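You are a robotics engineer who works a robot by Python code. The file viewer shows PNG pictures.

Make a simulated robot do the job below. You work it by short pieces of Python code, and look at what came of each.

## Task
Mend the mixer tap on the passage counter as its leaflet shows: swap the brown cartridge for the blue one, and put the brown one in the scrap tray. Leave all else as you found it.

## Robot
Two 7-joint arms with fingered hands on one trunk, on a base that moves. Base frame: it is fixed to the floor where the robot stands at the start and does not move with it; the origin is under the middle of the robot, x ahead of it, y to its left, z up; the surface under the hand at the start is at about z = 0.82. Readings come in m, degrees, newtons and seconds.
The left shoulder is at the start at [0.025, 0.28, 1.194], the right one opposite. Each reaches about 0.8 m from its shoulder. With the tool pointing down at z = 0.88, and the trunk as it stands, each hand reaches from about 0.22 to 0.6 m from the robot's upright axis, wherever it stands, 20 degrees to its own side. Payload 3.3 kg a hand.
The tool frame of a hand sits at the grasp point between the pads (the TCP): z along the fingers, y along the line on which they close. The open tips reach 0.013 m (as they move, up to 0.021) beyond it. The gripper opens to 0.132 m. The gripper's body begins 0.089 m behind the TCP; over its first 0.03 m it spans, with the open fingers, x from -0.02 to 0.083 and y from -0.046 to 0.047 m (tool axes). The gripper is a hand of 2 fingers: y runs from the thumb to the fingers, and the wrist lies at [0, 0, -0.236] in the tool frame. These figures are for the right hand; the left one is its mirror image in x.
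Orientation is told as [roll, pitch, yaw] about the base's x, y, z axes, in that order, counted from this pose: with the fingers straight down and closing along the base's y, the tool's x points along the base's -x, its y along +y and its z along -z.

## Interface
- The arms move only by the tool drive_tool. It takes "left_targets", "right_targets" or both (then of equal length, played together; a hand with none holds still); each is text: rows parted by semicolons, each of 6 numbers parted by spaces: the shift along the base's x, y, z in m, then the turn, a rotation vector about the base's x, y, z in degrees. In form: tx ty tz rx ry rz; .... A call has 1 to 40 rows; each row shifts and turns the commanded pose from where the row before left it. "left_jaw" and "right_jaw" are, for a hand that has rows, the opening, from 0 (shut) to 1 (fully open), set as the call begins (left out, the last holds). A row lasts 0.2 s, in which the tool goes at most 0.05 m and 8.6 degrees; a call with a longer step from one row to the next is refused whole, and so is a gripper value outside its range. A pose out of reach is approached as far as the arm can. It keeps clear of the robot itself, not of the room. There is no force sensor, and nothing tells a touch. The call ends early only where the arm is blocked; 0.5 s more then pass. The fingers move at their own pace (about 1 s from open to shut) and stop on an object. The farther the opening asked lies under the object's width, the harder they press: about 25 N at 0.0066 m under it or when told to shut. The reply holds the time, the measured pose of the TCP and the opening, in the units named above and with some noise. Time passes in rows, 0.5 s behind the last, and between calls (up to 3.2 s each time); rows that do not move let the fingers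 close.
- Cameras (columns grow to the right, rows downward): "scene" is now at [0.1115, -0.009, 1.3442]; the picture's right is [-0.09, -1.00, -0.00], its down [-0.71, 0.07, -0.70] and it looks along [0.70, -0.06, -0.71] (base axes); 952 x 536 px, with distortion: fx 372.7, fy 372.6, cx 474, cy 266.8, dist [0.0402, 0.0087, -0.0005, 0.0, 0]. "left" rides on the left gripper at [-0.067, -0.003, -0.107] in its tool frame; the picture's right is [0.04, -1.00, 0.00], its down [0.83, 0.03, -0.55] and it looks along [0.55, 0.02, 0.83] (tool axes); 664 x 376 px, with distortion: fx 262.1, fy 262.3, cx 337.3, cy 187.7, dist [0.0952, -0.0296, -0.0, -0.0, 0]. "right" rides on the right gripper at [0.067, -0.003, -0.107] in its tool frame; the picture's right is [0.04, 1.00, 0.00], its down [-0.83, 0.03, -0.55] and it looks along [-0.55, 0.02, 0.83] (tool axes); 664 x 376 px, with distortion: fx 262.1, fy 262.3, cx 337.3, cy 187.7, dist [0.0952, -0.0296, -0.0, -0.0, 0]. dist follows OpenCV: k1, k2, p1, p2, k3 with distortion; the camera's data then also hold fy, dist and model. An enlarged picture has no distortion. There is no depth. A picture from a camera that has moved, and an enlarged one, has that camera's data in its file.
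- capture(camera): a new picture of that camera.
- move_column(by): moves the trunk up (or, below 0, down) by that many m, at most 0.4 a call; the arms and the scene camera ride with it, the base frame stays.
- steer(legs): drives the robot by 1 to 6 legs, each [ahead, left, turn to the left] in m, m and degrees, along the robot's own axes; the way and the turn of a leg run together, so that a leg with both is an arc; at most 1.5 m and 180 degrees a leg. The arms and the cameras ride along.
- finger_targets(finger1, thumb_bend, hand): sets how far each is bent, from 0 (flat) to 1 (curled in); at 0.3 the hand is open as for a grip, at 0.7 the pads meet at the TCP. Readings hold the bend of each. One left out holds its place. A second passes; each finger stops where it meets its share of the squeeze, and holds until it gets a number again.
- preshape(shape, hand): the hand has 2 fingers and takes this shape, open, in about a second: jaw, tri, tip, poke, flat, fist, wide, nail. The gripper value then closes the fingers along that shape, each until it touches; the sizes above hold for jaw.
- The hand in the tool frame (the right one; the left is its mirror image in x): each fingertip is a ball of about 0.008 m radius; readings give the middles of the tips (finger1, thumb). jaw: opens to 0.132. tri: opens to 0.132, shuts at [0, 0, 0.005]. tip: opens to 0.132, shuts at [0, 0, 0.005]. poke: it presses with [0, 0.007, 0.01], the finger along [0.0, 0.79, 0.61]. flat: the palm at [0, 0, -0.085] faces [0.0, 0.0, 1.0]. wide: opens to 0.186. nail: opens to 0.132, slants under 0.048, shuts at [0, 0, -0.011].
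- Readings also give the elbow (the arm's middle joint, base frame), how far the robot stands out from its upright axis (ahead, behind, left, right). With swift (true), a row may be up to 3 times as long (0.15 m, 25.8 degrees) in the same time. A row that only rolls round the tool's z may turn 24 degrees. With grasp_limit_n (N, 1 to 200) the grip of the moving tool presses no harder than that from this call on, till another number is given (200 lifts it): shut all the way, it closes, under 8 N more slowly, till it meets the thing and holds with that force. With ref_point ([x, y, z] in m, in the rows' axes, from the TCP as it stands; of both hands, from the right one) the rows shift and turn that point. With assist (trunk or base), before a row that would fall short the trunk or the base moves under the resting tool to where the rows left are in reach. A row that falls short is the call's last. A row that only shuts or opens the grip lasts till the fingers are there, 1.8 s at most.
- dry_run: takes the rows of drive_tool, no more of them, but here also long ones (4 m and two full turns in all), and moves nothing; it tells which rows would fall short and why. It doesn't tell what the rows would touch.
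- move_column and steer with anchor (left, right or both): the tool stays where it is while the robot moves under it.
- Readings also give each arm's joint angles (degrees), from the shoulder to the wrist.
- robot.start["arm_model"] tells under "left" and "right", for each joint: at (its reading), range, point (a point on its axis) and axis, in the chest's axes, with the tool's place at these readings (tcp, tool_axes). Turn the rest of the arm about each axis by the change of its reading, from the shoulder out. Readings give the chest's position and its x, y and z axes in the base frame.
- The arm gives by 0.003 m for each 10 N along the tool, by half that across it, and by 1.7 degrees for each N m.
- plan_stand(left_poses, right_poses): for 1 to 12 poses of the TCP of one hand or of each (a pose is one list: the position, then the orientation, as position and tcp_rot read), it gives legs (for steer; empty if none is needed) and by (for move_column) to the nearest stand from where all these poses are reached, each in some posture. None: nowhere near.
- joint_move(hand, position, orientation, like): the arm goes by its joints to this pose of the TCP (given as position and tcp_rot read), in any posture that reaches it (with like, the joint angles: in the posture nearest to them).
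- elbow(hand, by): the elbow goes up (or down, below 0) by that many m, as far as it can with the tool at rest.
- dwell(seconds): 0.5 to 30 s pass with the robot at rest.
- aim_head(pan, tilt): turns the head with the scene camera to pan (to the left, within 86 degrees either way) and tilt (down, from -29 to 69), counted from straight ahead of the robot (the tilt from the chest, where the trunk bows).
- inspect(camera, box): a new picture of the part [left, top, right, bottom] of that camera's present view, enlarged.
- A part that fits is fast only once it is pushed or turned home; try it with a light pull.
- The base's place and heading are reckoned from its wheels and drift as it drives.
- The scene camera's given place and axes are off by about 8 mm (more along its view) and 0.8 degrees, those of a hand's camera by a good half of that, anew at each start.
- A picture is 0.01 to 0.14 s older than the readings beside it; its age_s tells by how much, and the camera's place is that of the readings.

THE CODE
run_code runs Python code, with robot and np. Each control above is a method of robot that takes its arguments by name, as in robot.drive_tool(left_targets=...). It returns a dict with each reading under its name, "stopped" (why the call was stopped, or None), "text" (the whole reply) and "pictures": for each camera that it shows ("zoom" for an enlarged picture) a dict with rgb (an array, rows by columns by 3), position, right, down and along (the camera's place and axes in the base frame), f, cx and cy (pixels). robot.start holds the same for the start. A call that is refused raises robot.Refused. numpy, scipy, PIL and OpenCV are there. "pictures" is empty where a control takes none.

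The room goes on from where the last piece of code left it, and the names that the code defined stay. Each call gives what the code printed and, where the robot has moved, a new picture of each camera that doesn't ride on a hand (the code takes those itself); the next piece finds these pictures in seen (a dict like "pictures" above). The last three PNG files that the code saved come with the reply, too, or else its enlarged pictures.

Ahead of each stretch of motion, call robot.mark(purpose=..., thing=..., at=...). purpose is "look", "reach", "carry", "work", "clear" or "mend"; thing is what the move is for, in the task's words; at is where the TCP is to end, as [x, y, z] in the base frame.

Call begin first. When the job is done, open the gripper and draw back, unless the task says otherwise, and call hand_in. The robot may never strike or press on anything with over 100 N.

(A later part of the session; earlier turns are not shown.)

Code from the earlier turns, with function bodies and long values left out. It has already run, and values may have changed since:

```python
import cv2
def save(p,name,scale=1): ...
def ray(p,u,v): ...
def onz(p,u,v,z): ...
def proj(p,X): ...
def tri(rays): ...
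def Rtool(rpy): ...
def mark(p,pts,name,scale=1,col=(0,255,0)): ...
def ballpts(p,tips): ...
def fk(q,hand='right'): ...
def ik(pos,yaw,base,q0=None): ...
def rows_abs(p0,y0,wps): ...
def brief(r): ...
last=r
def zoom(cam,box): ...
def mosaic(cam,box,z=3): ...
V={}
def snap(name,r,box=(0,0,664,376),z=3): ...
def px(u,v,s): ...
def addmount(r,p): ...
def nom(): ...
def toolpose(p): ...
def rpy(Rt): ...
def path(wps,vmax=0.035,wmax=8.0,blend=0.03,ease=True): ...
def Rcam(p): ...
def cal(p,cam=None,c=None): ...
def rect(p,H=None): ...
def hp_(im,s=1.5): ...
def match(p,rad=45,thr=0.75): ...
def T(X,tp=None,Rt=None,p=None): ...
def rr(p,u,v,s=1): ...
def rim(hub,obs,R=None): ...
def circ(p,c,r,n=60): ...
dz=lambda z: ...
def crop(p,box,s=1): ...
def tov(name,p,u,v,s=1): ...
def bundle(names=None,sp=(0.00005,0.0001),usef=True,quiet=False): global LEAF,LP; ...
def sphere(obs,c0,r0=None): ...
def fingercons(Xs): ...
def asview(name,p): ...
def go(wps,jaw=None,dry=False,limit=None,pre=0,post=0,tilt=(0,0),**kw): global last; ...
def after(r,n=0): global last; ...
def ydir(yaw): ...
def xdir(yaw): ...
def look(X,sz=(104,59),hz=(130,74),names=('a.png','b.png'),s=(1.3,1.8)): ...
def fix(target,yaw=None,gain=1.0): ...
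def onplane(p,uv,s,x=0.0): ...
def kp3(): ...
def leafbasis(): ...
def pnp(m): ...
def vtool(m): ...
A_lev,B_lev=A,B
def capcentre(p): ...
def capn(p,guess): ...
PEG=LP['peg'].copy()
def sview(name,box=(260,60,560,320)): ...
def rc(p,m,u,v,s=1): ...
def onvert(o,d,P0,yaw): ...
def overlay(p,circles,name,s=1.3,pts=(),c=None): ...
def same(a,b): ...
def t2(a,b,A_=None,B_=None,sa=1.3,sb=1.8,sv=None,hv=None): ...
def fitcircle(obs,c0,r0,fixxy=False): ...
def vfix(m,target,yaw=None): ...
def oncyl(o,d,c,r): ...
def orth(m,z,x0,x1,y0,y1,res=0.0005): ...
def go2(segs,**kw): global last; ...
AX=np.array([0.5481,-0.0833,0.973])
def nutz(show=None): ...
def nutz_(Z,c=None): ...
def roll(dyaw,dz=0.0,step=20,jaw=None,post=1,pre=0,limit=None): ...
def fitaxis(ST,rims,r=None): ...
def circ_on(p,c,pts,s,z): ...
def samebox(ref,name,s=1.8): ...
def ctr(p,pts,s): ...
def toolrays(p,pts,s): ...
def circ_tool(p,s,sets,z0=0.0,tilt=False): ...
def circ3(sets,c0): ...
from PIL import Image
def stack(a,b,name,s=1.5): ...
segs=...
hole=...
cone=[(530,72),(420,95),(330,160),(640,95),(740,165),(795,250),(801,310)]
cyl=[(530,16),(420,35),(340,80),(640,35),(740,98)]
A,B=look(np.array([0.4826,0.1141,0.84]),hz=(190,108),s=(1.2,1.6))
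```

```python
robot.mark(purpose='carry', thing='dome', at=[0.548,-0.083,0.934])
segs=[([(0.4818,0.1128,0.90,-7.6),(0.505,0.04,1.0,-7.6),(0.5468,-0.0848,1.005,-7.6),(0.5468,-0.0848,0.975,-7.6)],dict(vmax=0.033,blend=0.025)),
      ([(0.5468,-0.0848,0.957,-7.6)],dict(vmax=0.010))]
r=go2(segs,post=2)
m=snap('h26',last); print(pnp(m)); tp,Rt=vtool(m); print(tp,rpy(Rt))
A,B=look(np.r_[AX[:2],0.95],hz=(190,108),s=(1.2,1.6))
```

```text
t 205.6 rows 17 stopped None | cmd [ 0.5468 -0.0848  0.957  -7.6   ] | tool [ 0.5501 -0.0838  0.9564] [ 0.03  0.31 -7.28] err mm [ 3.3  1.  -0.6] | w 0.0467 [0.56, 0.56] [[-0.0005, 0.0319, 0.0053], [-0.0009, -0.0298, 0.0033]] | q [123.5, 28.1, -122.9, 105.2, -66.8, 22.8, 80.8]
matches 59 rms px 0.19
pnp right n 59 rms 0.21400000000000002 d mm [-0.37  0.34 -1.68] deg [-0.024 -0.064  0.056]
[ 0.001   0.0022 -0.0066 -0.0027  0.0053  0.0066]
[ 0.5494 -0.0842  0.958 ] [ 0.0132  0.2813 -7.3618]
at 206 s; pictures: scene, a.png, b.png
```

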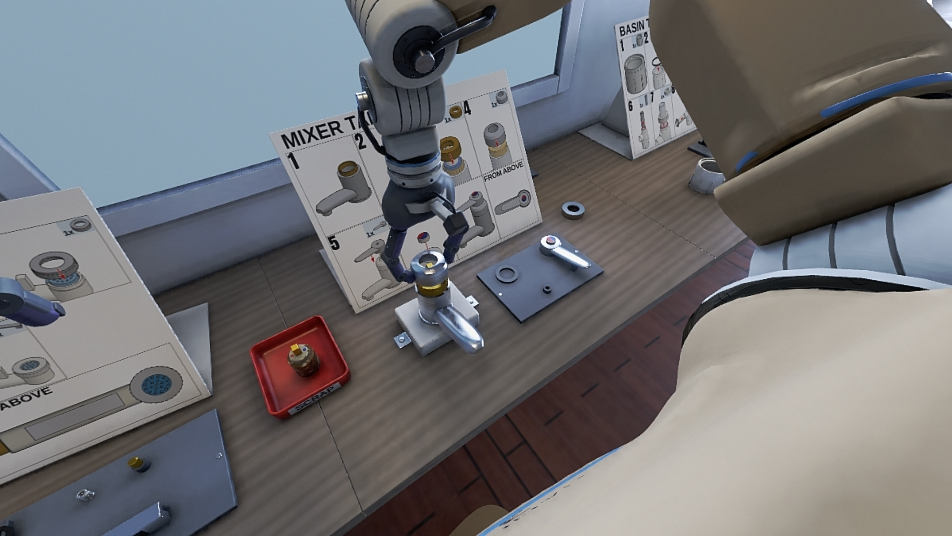

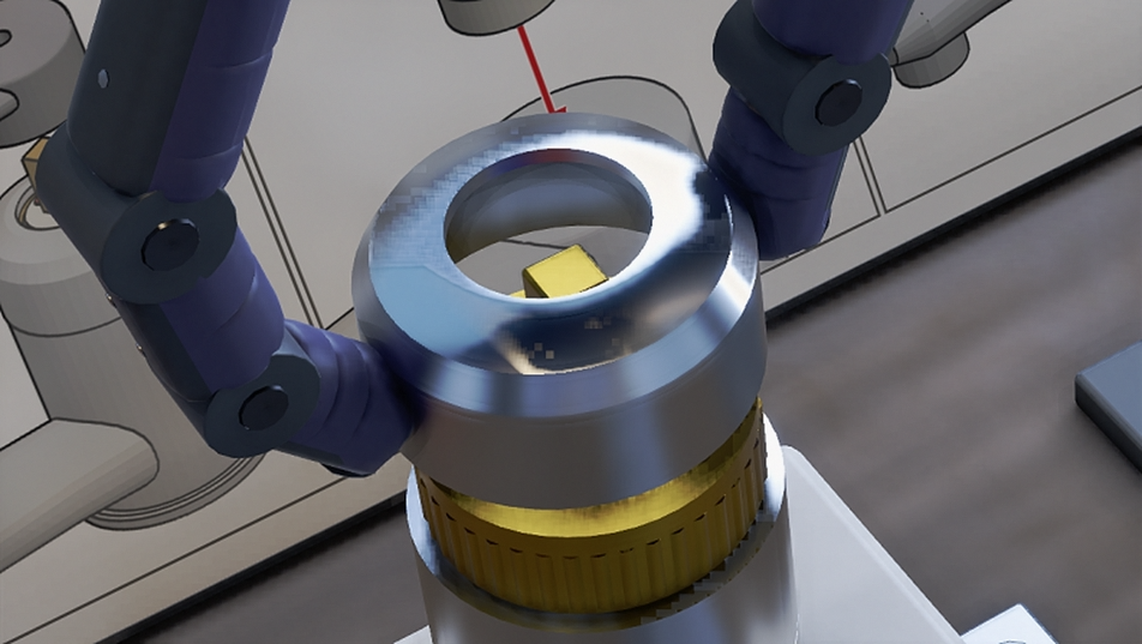

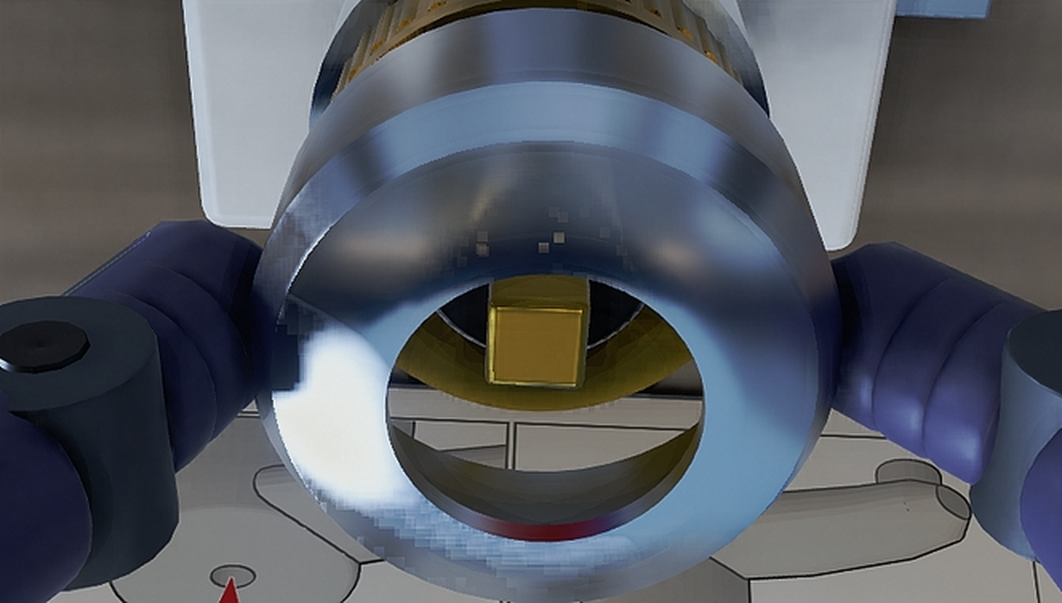

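```python
sv=sview('s26'); sv=V['s26']
holeB=[(545,273),(470,286),(410,332),(388,400),(405,468),(470,524),(545,541),(620,525),(685,468),(705,400),(685,335),(620,287)]
coneB=[(540,140),(440,158),(350,215),(640,157),(740,217),(805,310),(818,380)]
cylB=[(540,80),(440,97),(350,145),(640,96),(735,145)]
botB=[(545,8),(470,18),(400,48),(620,17),(690,48)]
holeA=[(444,238),(460,193),(500,162),(555,148),(610,158),(645,188),(652,220),(635,260),(595,288),(545,299),(490,290),(456,265)]
coneA=[(368,262),(385,310),(440,354),(520,375),(600,368),(670,332),(720,268),(730,225)]
cylA=[(440,395),(520,417),(600,412),(670,383),(730,325)]
botA=[(440,485),(500,505),(560,510),(620,501),(680,475),(740,422)]
sets=[([(B,m,1.6,holeB),(A,sv,1.2,holeA)],0.0134,0),([(B,m,1.6,coneB),(A,sv,1.2,coneA)],0.0233,-0.0033),([(B,m,1.6,cylB),(A,sv,1.2,cylA)],0.0259,-0.008),([(B,m,1.6,botB),(A,sv,1.2,botA)],0.0259,-0.0258)]
c,tl,res=circ3(sets,np.r_[AX[:2],0.966]); print(c,tl,res); n_=np.r_[np.radians(tl),1]; print('bottom',c-0.0258*n_, 'offset mm',(c-0.0258*n_-AX)[:2]*1000)
c2,tl2,res=circ3(sets[:3],np.r_[AX[:2],0.966]); print(c2,tl2,res)
print(circ_tool(B,1.6,[(holeB,0.0134,0),(coneB,0.0233,0.0033),(cylB,0.0259,0.008),(botB,0.0259,0.0258)],z0=-0.009,tilt=True), T(AX*[1,1,0]+[0,0,0.966],tp,Rt))
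```

```text
matches 119 rms px 0.09
pnp scene n 119 rms 0.09000000000000001 d mm [ 0.08 -0.01 -0.03] deg [-0.006 -0.004 -0.003]
[ 0.5496 -0.0829  0.9675] [ 0.3538 -0.3706] [-0.04  0.14  0.06 -0.31 -0.19 -0.02  0.17  0.12 -0.1   0.06  0.35  0.12 -0.16 -0.33 -0.07  0.33  0.33  0.12 -0.08  0.03  0.05 -0.05 -0.16 -0.23
 -0.15 -0.2  -0.53 -0.32 -0.53 -0.27  0.05  0.01 -0.13 -0.33 -0.04  0.27 -0.28 -0.65 -0.22  0.27  0.19  0.03  0.09 -0.1  -0.48  0.17  0.58  0.31
 -0.27  0.11  0.07 -0.04  0.18  0.01  0.3   0.11  0.2   0.25  0.05  0.05]
bottom [ 0.5494 -0.0828  0.9417] offset mm [1.318  0.5438]
[ 0.5496 -0.083   0.9675] [ 0.0497 -0.1223] [-0.02  0.15  0.06 -0.33 -0.28 -0.15  0.04  0.04 -0.1   0.09  0.38  0.14 -0.15 -0.4  -0.22  0.15  0.2   0.07 -0.08  0.04  0.05 -0.05 -0.14 -0.21
 -0.14 -0.18 -0.52 -0.3  -0.5  -0.21  0.1   0.02 -0.1  -0.33 -0.08  0.23 -0.29 -0.64 -0.23  0.31  0.22  0.06  0.13 -0.04 -0.46  0.15  0.56  0.3
 -0.25]
(array([-0.    ,  0.0014, -0.0094,  0.0067,  0.0064]), np.float64(0.51)) [ 0.0015  0.0008 -0.008 ]
at 206 s; pictures: 1058_zoom.png, 1059_zoom.png, 1060_zoom.png
```

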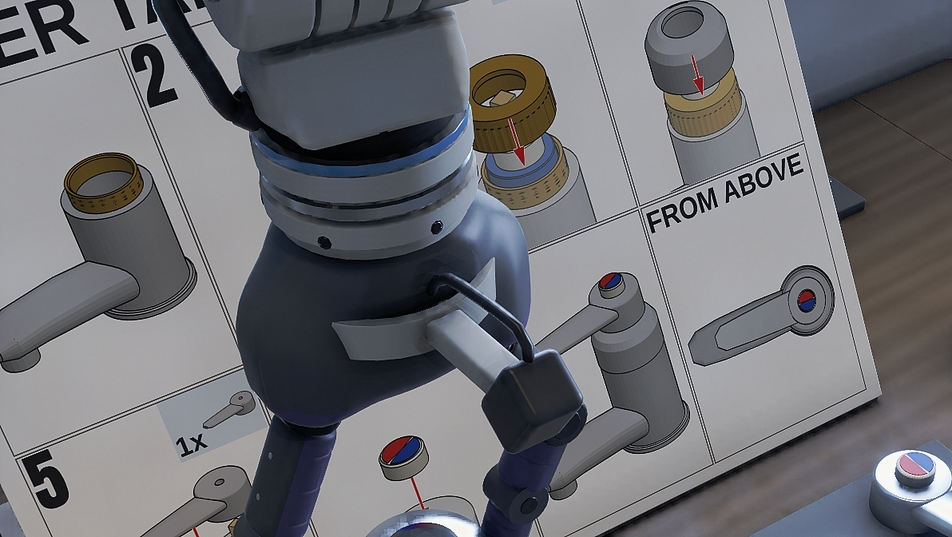

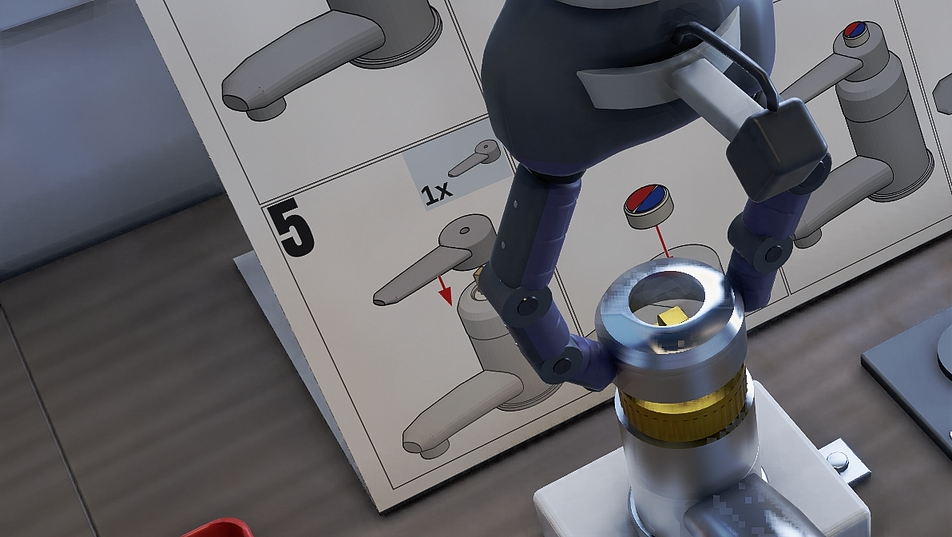

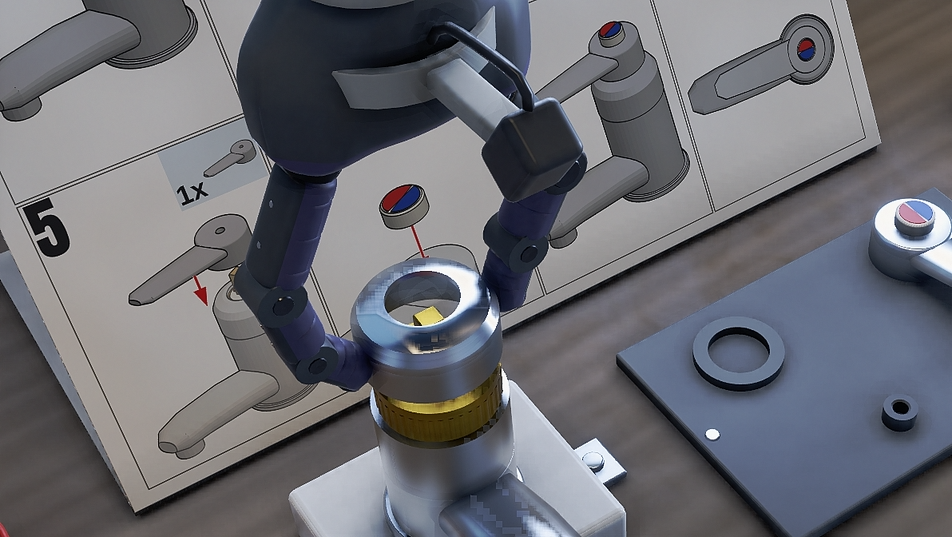

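```python
r=go2([([(0.5454,-0.0853,0.9535,-7.6)],dict(vmax=0.003,ease=False)),([(0.5454,-0.0853,0.9385,-7.6)],dict(vmax=0.004,ease=False))],post=1)
m=snap('h27',last); pnp(m); tp,Rt=vtool(m); print(tp,rpy(Rt))
A,B=look(np.r_[AX[:2],0.935],hz=(190,108),s=(1.2,1.6))
```

```text
t 207.1 rows 7 stopped None | cmd [ 0.5454 -0.0853  0.9385 -7.6   ] | tool [ 0.5474 -0.0835  0.9397] [-0.01  0.24 -7.41] err mm [2.  1.8 1.2] | w 0.0466 [0.56, 0.56] [[-0.0005, 0.0319, 0.0053], [-0.0009, -0.0298, 0.0033]] | q [121.0, 28.2, -123.2, 105.7, -65.6, 20.0, 81.4]
matches 50 rms px 0.12
pnp right n 50 rms 0.126 d mm [-0.32  1.53 -0.61] deg [ 0.081  0.015 -0.032]
[ 0.5481 -0.0839  0.941 ] [-0.0159  0.3245 -7.3774]
at 207 s; pictures: scene, a.png, b.png
```

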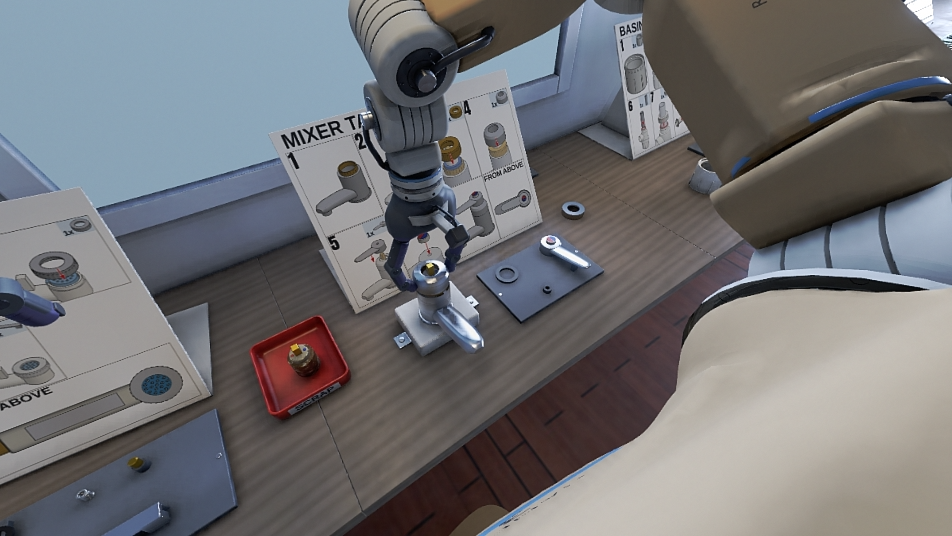

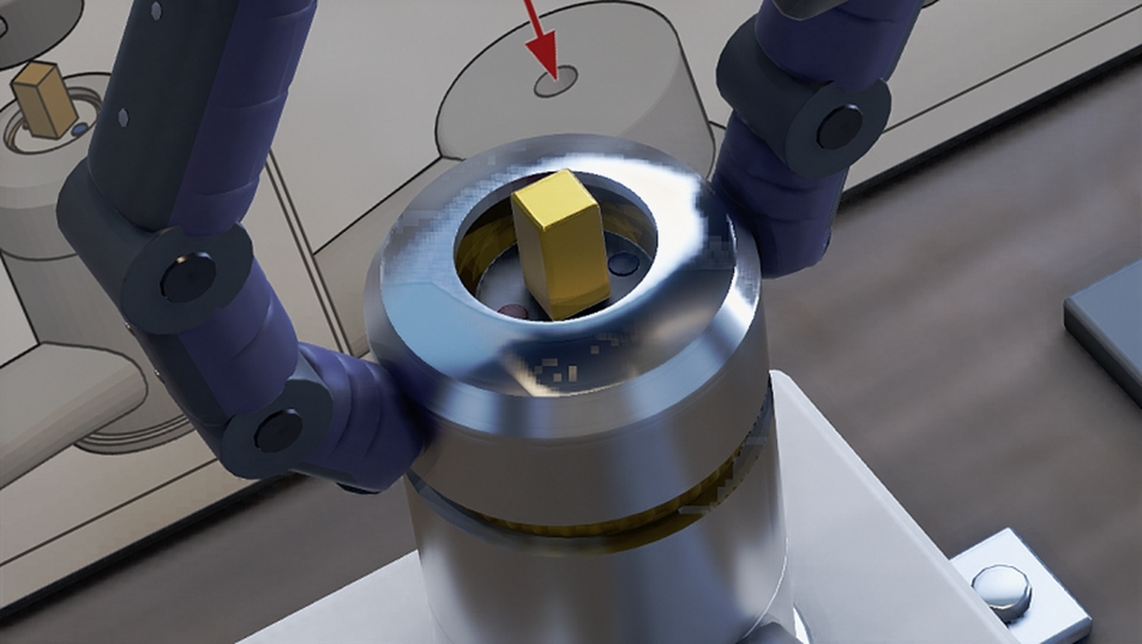

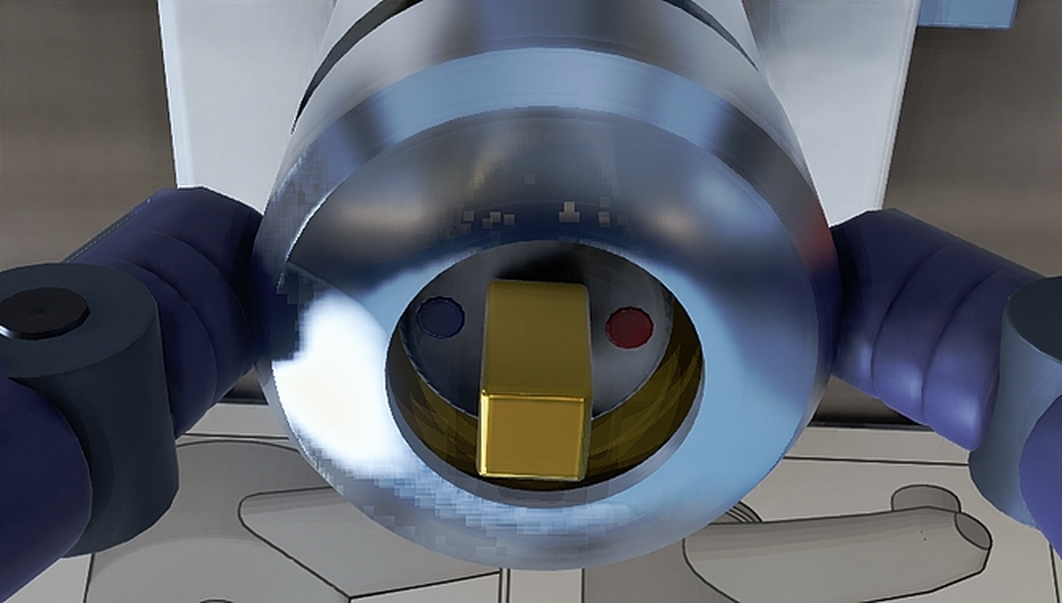

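```python
r=go([(0.5454,-0.0855,0.9287,-7.6)],vmax=0.0035,post=2)
m=snap('h28',last); pnp(m); tp,Rt=vtool(m); print(tp,rpy(Rt))
sview('s28'); sv=V['s28']
A,B=look(np.r_[AX[:2],0.935],hz=(190,108),s=(1.2,1.6))
C=[(np.r_[AX[:2],0.9429],0.0134),(np.r_[AX[:2],0.9396],0.0233),(np.r_[AX[:2],0.9171],0.0259)]
overlay(A,C,'a.png',1.2,c=sv['c']); overlay(B,C,'b.png',1.6,c=m['c'])
```

```text
t 208.4 rows 6 stopped None | cmd [ 0.5454 -0.0855  0.9287 -7.6   ] | tool [ 0.5484 -0.0839  0.9313] [-0.01  0.15 -7.43] err mm [3.  1.6 2.6] | w 0.0468 [0.56, 0.56] [[0.0003, 0.0303, 0.0057], [0.0008, -0.0312, 0.0045]] | q [119.9, 28.2, -123.4, 105.7, -65.2, 18.9, 81.4]
matches 45 rms px 0.11
pnp right n 45 rms 0.126 d mm [-0.25  0.16 -1.29] deg [ 0.055  0.025 -0.028]
[ 0.5477 -0.084   0.9324] [-0.0105  0.2075 -7.3907]
matches 116 rms px 0.07
pnp scene n 116 rms 0.068 d mm [ 0.17  0.   -0.08] deg [-0.002 -0.001 -0.   ]
at 208 s; pictures: scene, a.png, b.png
```

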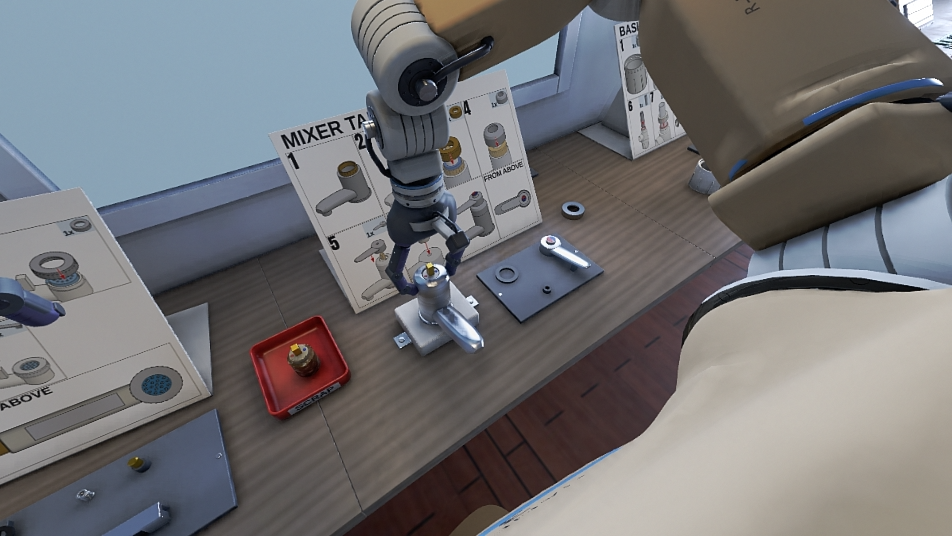

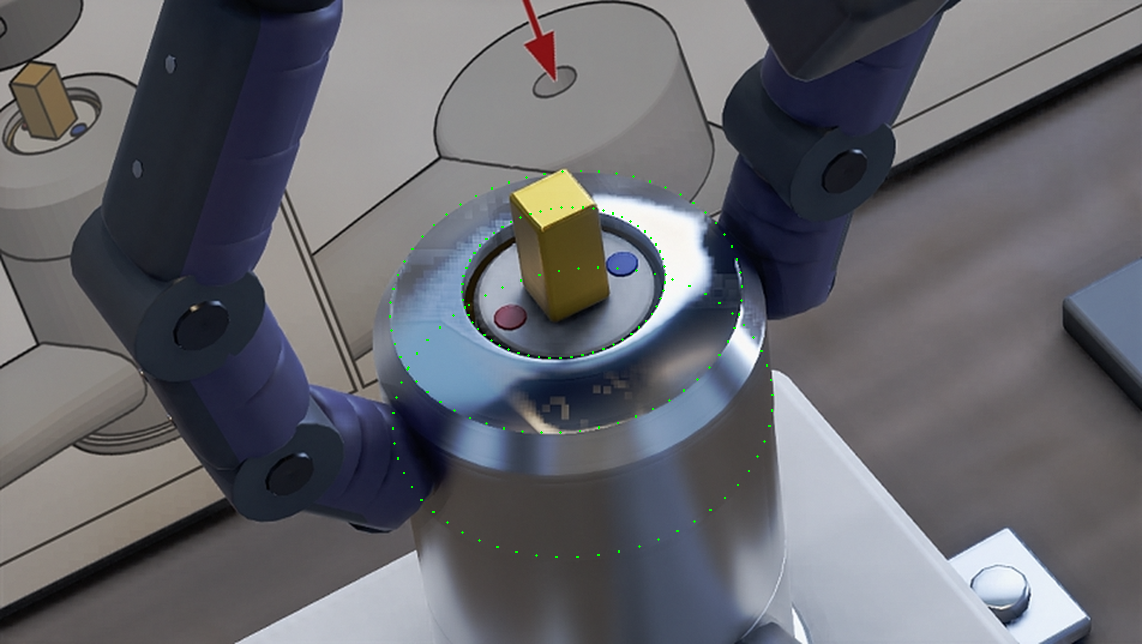

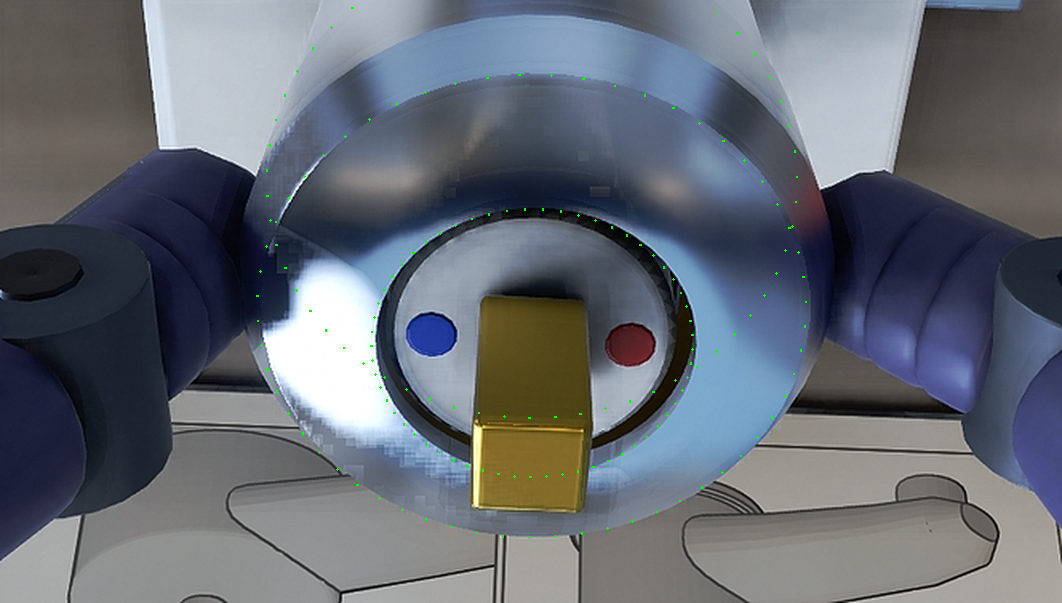

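```python
robot.mark(purpose='reach', thing='lever', at=[0.5262,-0.3445,0.846])
r=go2([([(0.5454,-0.0855,0.9325,-7.6)],dict(vmax=0.002,ease=False)),
       ([(0.5454,-0.0855,0.998,-7.6),(0.535,-0.20,0.985,-7.5),(0.5243,-0.3465,0.93,-7.3),(0.5243,-0.3465,0.872,-7.3)],dict(vmax=0.035,blend=0.03)),
       ([(0.5243,-0.3465,0.8475,-7.3)],dict(vmax=0.012))],jaw=0.50,pre=0,post=2)
m=snap('h29',last)
try:
    pnp(m); tp,Rt=vtool(m); print(tp,rpy(Rt))
except Exception as e: print(e)
save(m,'c.png',0.6)
A,B=look(np.r_[PEG[:2],0.848],hz=(190,108),s=(1.2,1.6))
```

```text
t 212.5 rows 20 stopped None | cmd [ 0.5243 -0.3465  0.8475 -7.3   ] | tool [ 0.5264 -0.3464  0.8484] [ 0.01  0.29 -7.34] err mm [2.1 0.1 0.9] | w 0.0654 [0.5, 0.5] [[0.0002, 0.0411, 0.005], [-0.0003, -0.0417, 0.0044]] | q [106.6, 62.2, -125.0, 84.3, -69.2, 9.0, 28.7]
matches 10 rms px 0.15
pnp right n 10 rms 0.16200000000000003 d mm [3.25 0.27 0.72] deg [-0.018 -0.042  0.016]
[ 0.5273 -0.3433  0.8479] [-0.0171  0.2759 -7.3776]
at 213 s; pictures: scene, c.png, a.png, b.png
```

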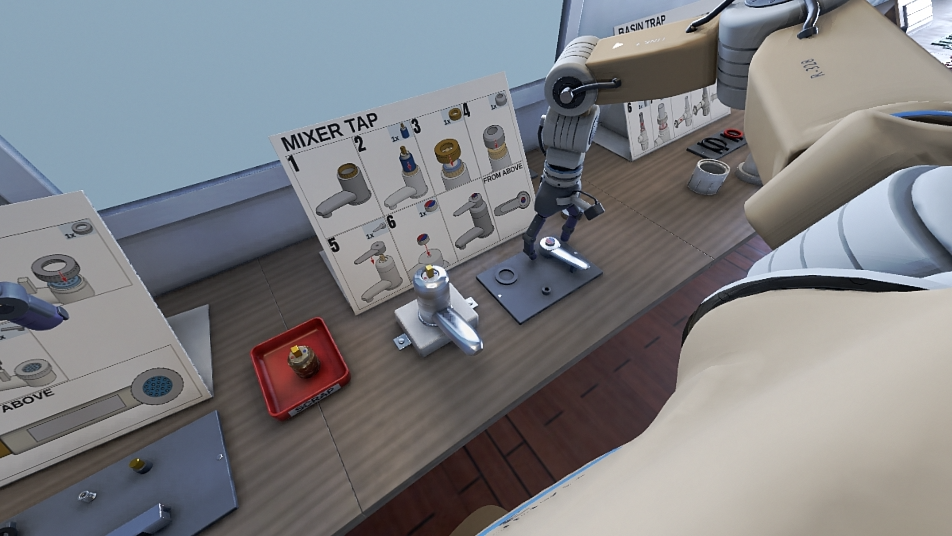

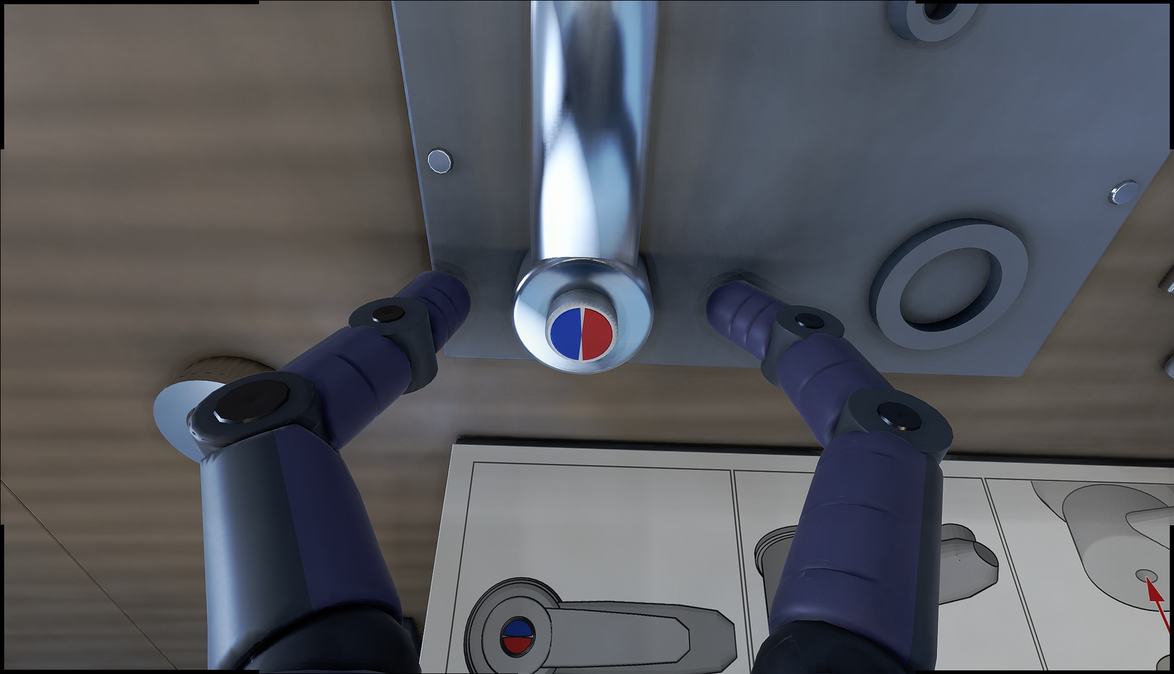

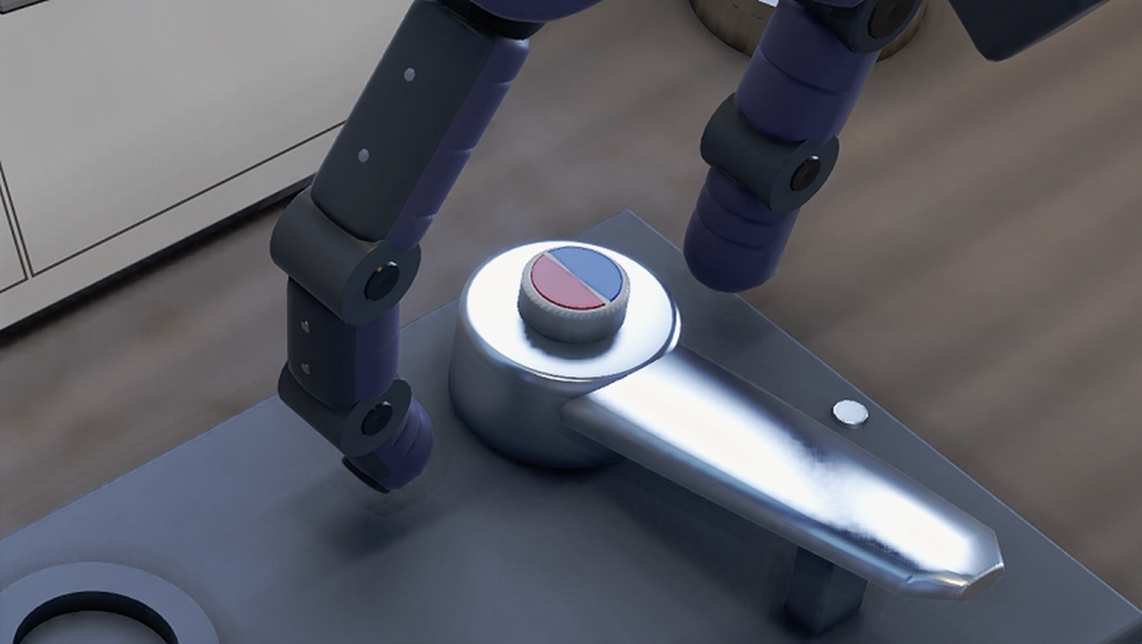

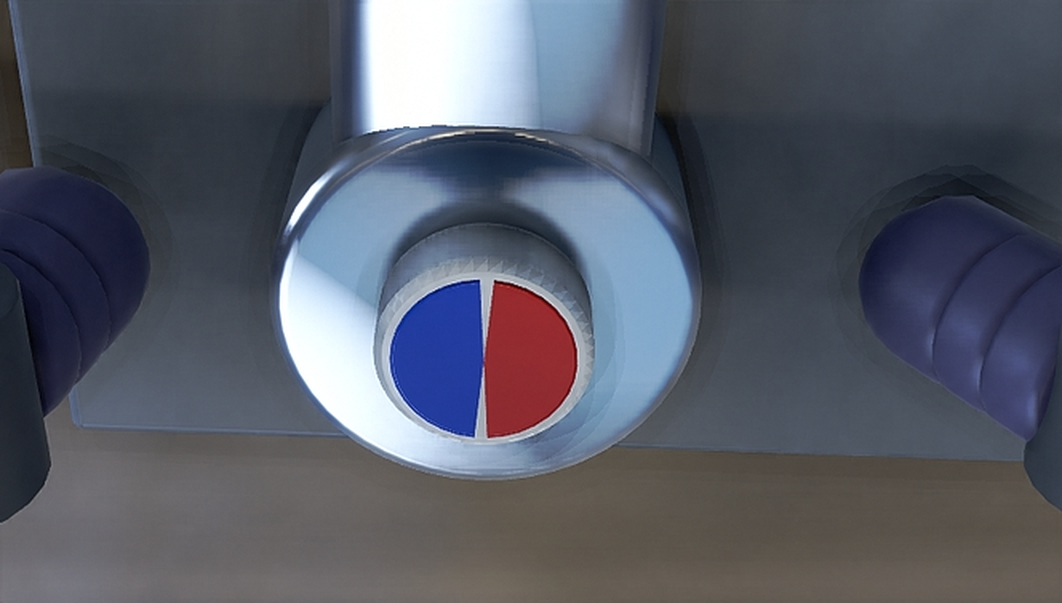

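```python
def capfit(m):
    g=m['rgb'].astype(np.float32); R_,G_,B_=g[...,0],g[...,1],g[...,2]
    u,v=proj(cal(m),toolpose(m)[0]+[0,0,0.0134])
    yy,xx=np.mgrid[:g.shape[0],:g.shape[1]]; near=(xx-u)**2+(yy-v)**2<110**2
    red=(R_>1.7*G_)&(R_>1.5*B_)&(R_>60)&near; blu=(B_>1.9*G_)&(B_>2.5*R_)&(B_>70)&near
    out=[]
    for k in (red,blu):
        n,lab,stt,cen=cv2.connectedComponentsWithStats(k.astype(np.uint8)); i=1+np.argmax(stt[1:,4]); out.append((np.round(cen[i],2),stt[i]))
    return out
print(capfit(V['h5'])); print(capfit(V['h29']))
a=V['h5']['rgb'][0:700,700:1260]; b=V['h29']['rgb'][0:700,700:1260]
Image.fromarray(np.hstack([a,b])).save('c.png')
```

```text
[(array([1007.24,  576.4 ]), array([ 985,  532,   52,   87, 3415], dtype=int32)), (array([959.87, 574.38]), array([ 931,  532,   52,   87, 3436], dtype=int32))]
[(array([992.52, 558.06]), array([ 971,  514,   51,   87, 3304], dtype=int32)), (array([946.33, 556.04]), array([ 918,  514,   51,   86, 3330], dtype=int32))]
at 213 s; pictures: c.png
```

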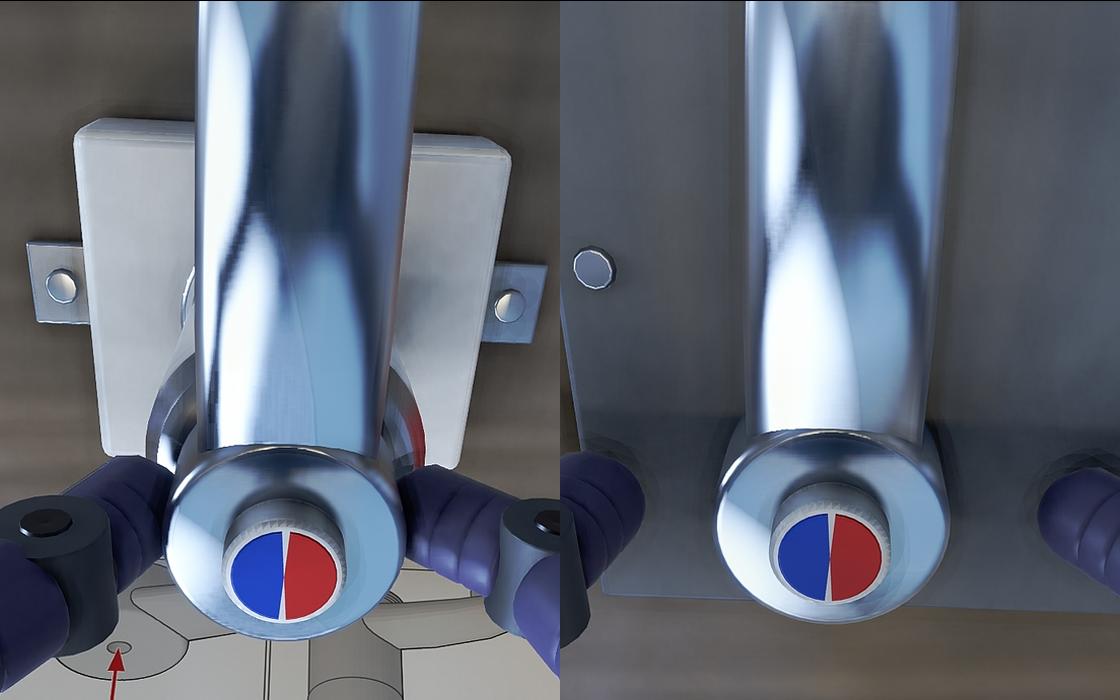

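```python
A_park,B_park=A,B; sview('s29'); sv_park=V['s29']
r=go([(0.5230,-0.3478,0.8450,-7.3)],jaw=0.0,limit=25,post=4)
robot.mark(purpose='carry', thing='lever', at=[0.548,-0.083,0.9596])
segs=[([(0.5230,-0.3478,0.862,-7.3)],dict(vmax=0.009,ease=False)),
      ([(0.5230,-0.3478,0.90,-7.3),(0.538,-0.21,0.997,-7.6),(0.5458,-0.0846,0.997,-7.8),(0.5458,-0.0846,0.985,-7.8)],dict(vmax=0.036,blend=0.03)),
      ([(0.5458,-0.0846,0.9785,-7.8)],dict(vmax=0.007))]
r=go2(segs,tilt=(0.53,3.96),post=1)
m=snap('h30',last); pnp(m); tp,Rt=vtool(m); print(tp,rpy(Rt))
sview('s30'); sv=V['s30']
A,B=look(np.r_[AX[0]-0.035,AX[1]+0.005,0.975],sz=(130,74),hz=(190,108),s=(1.2,1.6))
print(capfit(m))
Image.fromarray(np.hstack([V['h5']['rgb'][0:700,700:1260],m['rgb'][0:700,700:1260]])).save('c.png')
```

```text
matches 168 rms px 0.07
pnp scene n 168 rms 0.066 d mm [ 0.21 -0.23 -0.29] deg [-0.    -0.003 -0.001]
t 214.0 rows 5 stopped None | cmd [ 0.523  -0.3478  0.845  -7.3   ] | tool [ 0.525  -0.3466  0.845 ] [-0.02  0.25 -7.31] err mm [2.  1.2 0. ] | w 0.036 [0.6, 0.58] [[0.0003, 0.0258, 0.005], [-0.001, -0.0282, 0.0054]] | q [106.3, 62.5, -125.2, 84.4, -68.9, 8.8, 28.6]
t 217.2 rows 15 stopped None | cmd [ 0.5458 -0.0846  0.9785 -7.8   ] | tool [ 0.5481 -0.0835  0.9778] [-0.17  4.12 -7.63] err mm [ 2.3  1.1 -0.7] | w 0.0341 [0.61, 0.6] [[0.0001, 0.0244, 0.0046], [0.0003, -0.0236, 0.0038]] | q [125.1, 26.1, -122.7, 99.8, -69.8, 30.4, 76.9]
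matches 61 rms px 0.2
pnp right n 61 rms 0.20600000000000002 d mm [ 0.98  0.59 -1.02] deg [ 0.029 -0.092 -0.055]
[ 0.5481 -0.0827  0.9789] [-0.2762  4.1456 -7.6317]
matches 120 rms px 0.08
pnp scene n 120 rms 0.08600000000000001 d mm [ 0.   -0.05  0.07] deg [-0.005  0.006  0.001]
[(array([1007.3 ,  581.66]), array([ 985,  536,   52,   90, 3487], dtype=int32)), (array([960.49, 579.24]), array([ 932,  536,   52,   89, 3515], dtype=int32))]
at 217 s; pictures: scene, a.png, b.png, c.png
```

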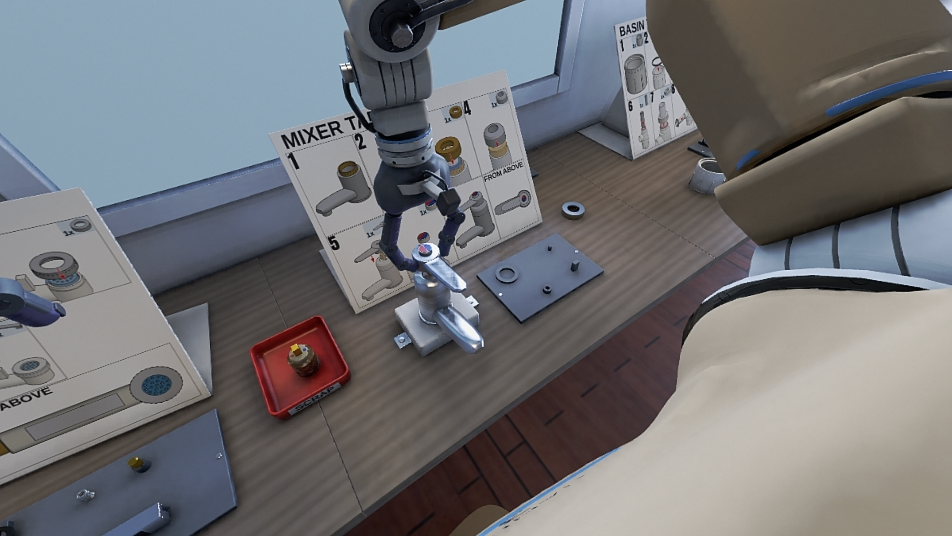

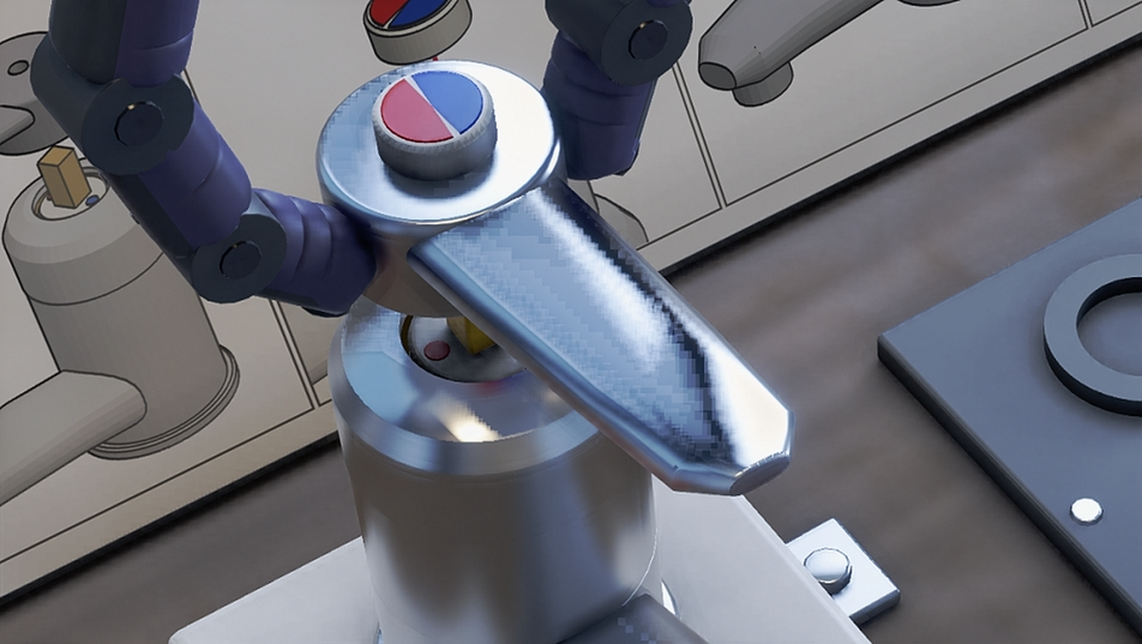

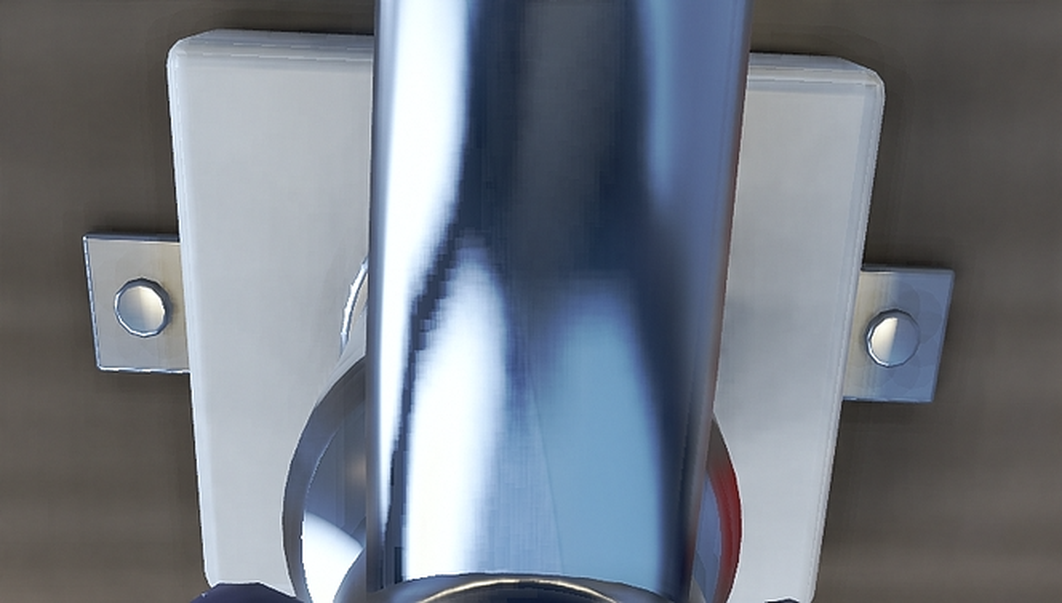

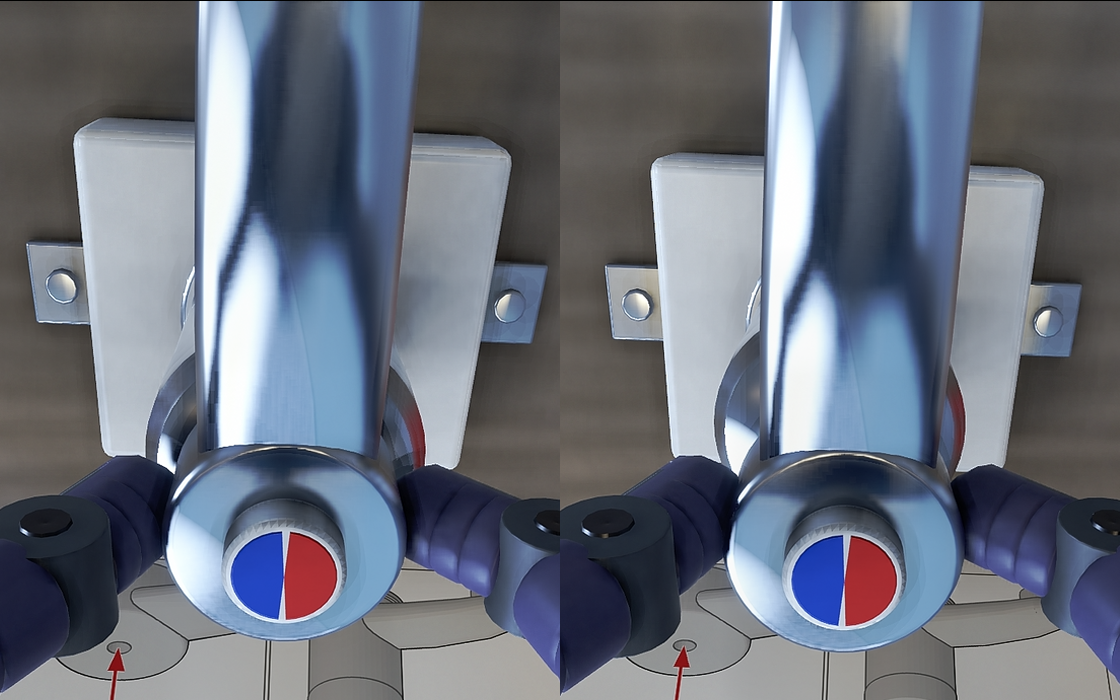

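```python
def cap2(p,guess,rad):
    g=p['rgb'].astype(np.float32); R_,G_,B_=g[...,0],g[...,1],g[...,2]
    yy,xx=np.mgrid[:g.shape[0],:g.shape[1]]; near=(xx-guess[0])**2+(yy-guess[1])**2<rad**2
    red=(R_>1.35*G_)&(R_>1.2*B_)&(R_>60)&near; blu=(B_>1.35*G_)&(B_>1.7*R_)&(B_>70)&near
    out=[]
    for k in (red,blu):
        n,lab,stt,cen=cv2.connectedComponentsWithStats(k.astype(np.uint8)); i=1+np.argmax(stt[1:,4]); out.append(cen[i])
    return out
def tri2(r1,r2):
    M=np.zeros((3,3)); b=np.zeros(3)
    for o,d in (r1,r2):
        d=d/np.linalg.norm(d); P=np.eye(3)-np.outer(d,d); M+=P; b+=P@o
    X=np.linalg.solve(M,b); return X,[np.linalg.norm(np.cross(X-o,d/np.linalg.norm(d)))*1000 for o,d in (r1,r2)]
ca=cap2(A,(432/1.2,107/1.2),48); cm=[x[0] for x in capfit(m)]
P=[tri2(ray(cal(A,c=sv['c']),*a),ray(cal(m,c=m['c']),*b)) for a,b in zip(ca,cm)]
print(P); CAPc=(P[0][0]+P[1][0])/2; d=P[0][0]-P[1][0]; print('cap',CAPc,'dir',np.degrees(np.arctan2(d[1],d[0])),'roll',np.degrees(np.arcsin(d[2]/np.linalg.norm(d))))
# parked reference
mp=V['h29']; ca=cap2(A_park,(577/1.2,279/1.2),44); cm=[x[0] for x in capfit(mp)]
P=[tri2(ray(cal(A_park,c=sv_park['c']),*a),ray(cal(mp,c=mp['c']),*b)) for a,b in zip(ca,cm)]
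print(P); CAPp=(P[0][0]+P[1][0])/2; d=P[0][0]-P[1][0]; print('cap',CAPp,'dir',np.degrees(np.arctan2(d[1],d[0])))
for k in ('s1','s2','s3'): print(k,V[k]['rgb'].shape,V[k].get('c'), np.round(proj(cal(V[k]),AX)))
save(A_lev,'b.png',1.2); print(A_lev['rgb'].shape, A_lev['position'], A['position'])
```

```text
[(array([ 0.5517, -0.0786,  0.9912]), [np.float64(0.3879713623297395), np.float64(0.3879713623296174)]), (array([ 0.5501, -0.0857,  0.9914]), [np.float64(0.06904695647712389), np.float64(0.06904695647720185)])]
cap [ 0.5509 -0.0822  0.9913] dir 77.33786411359206 roll -2.016607966985729
[(array([ 0.5266, -0.3413,  0.8553]), [np.float64(1.6476032365206075), np.float64(1.6476032365204292)]), (array([ 0.5249, -0.3481,  0.8577]), [np.float64(0.8790282880083676), np.float64(0.8790282880083959)])]
cap [ 0.5258 -0.3447  0.8565] dir 76.3504436849076
s1 (1708, 1637, 3) None [ 789. 1021.]
s2 (1708, 1637, 3) [ 0.0005  0.0061 -0.005   0.005  -0.0103  0.0161] [ 789. 1019.]
s3 (1037, 1199, 3) None [670. 788.]
(537, 952, 3) [0.2415 0.1035 1.3404] [0.242  0.1036 1.3411]
at 217 s; pictures: b.png
```

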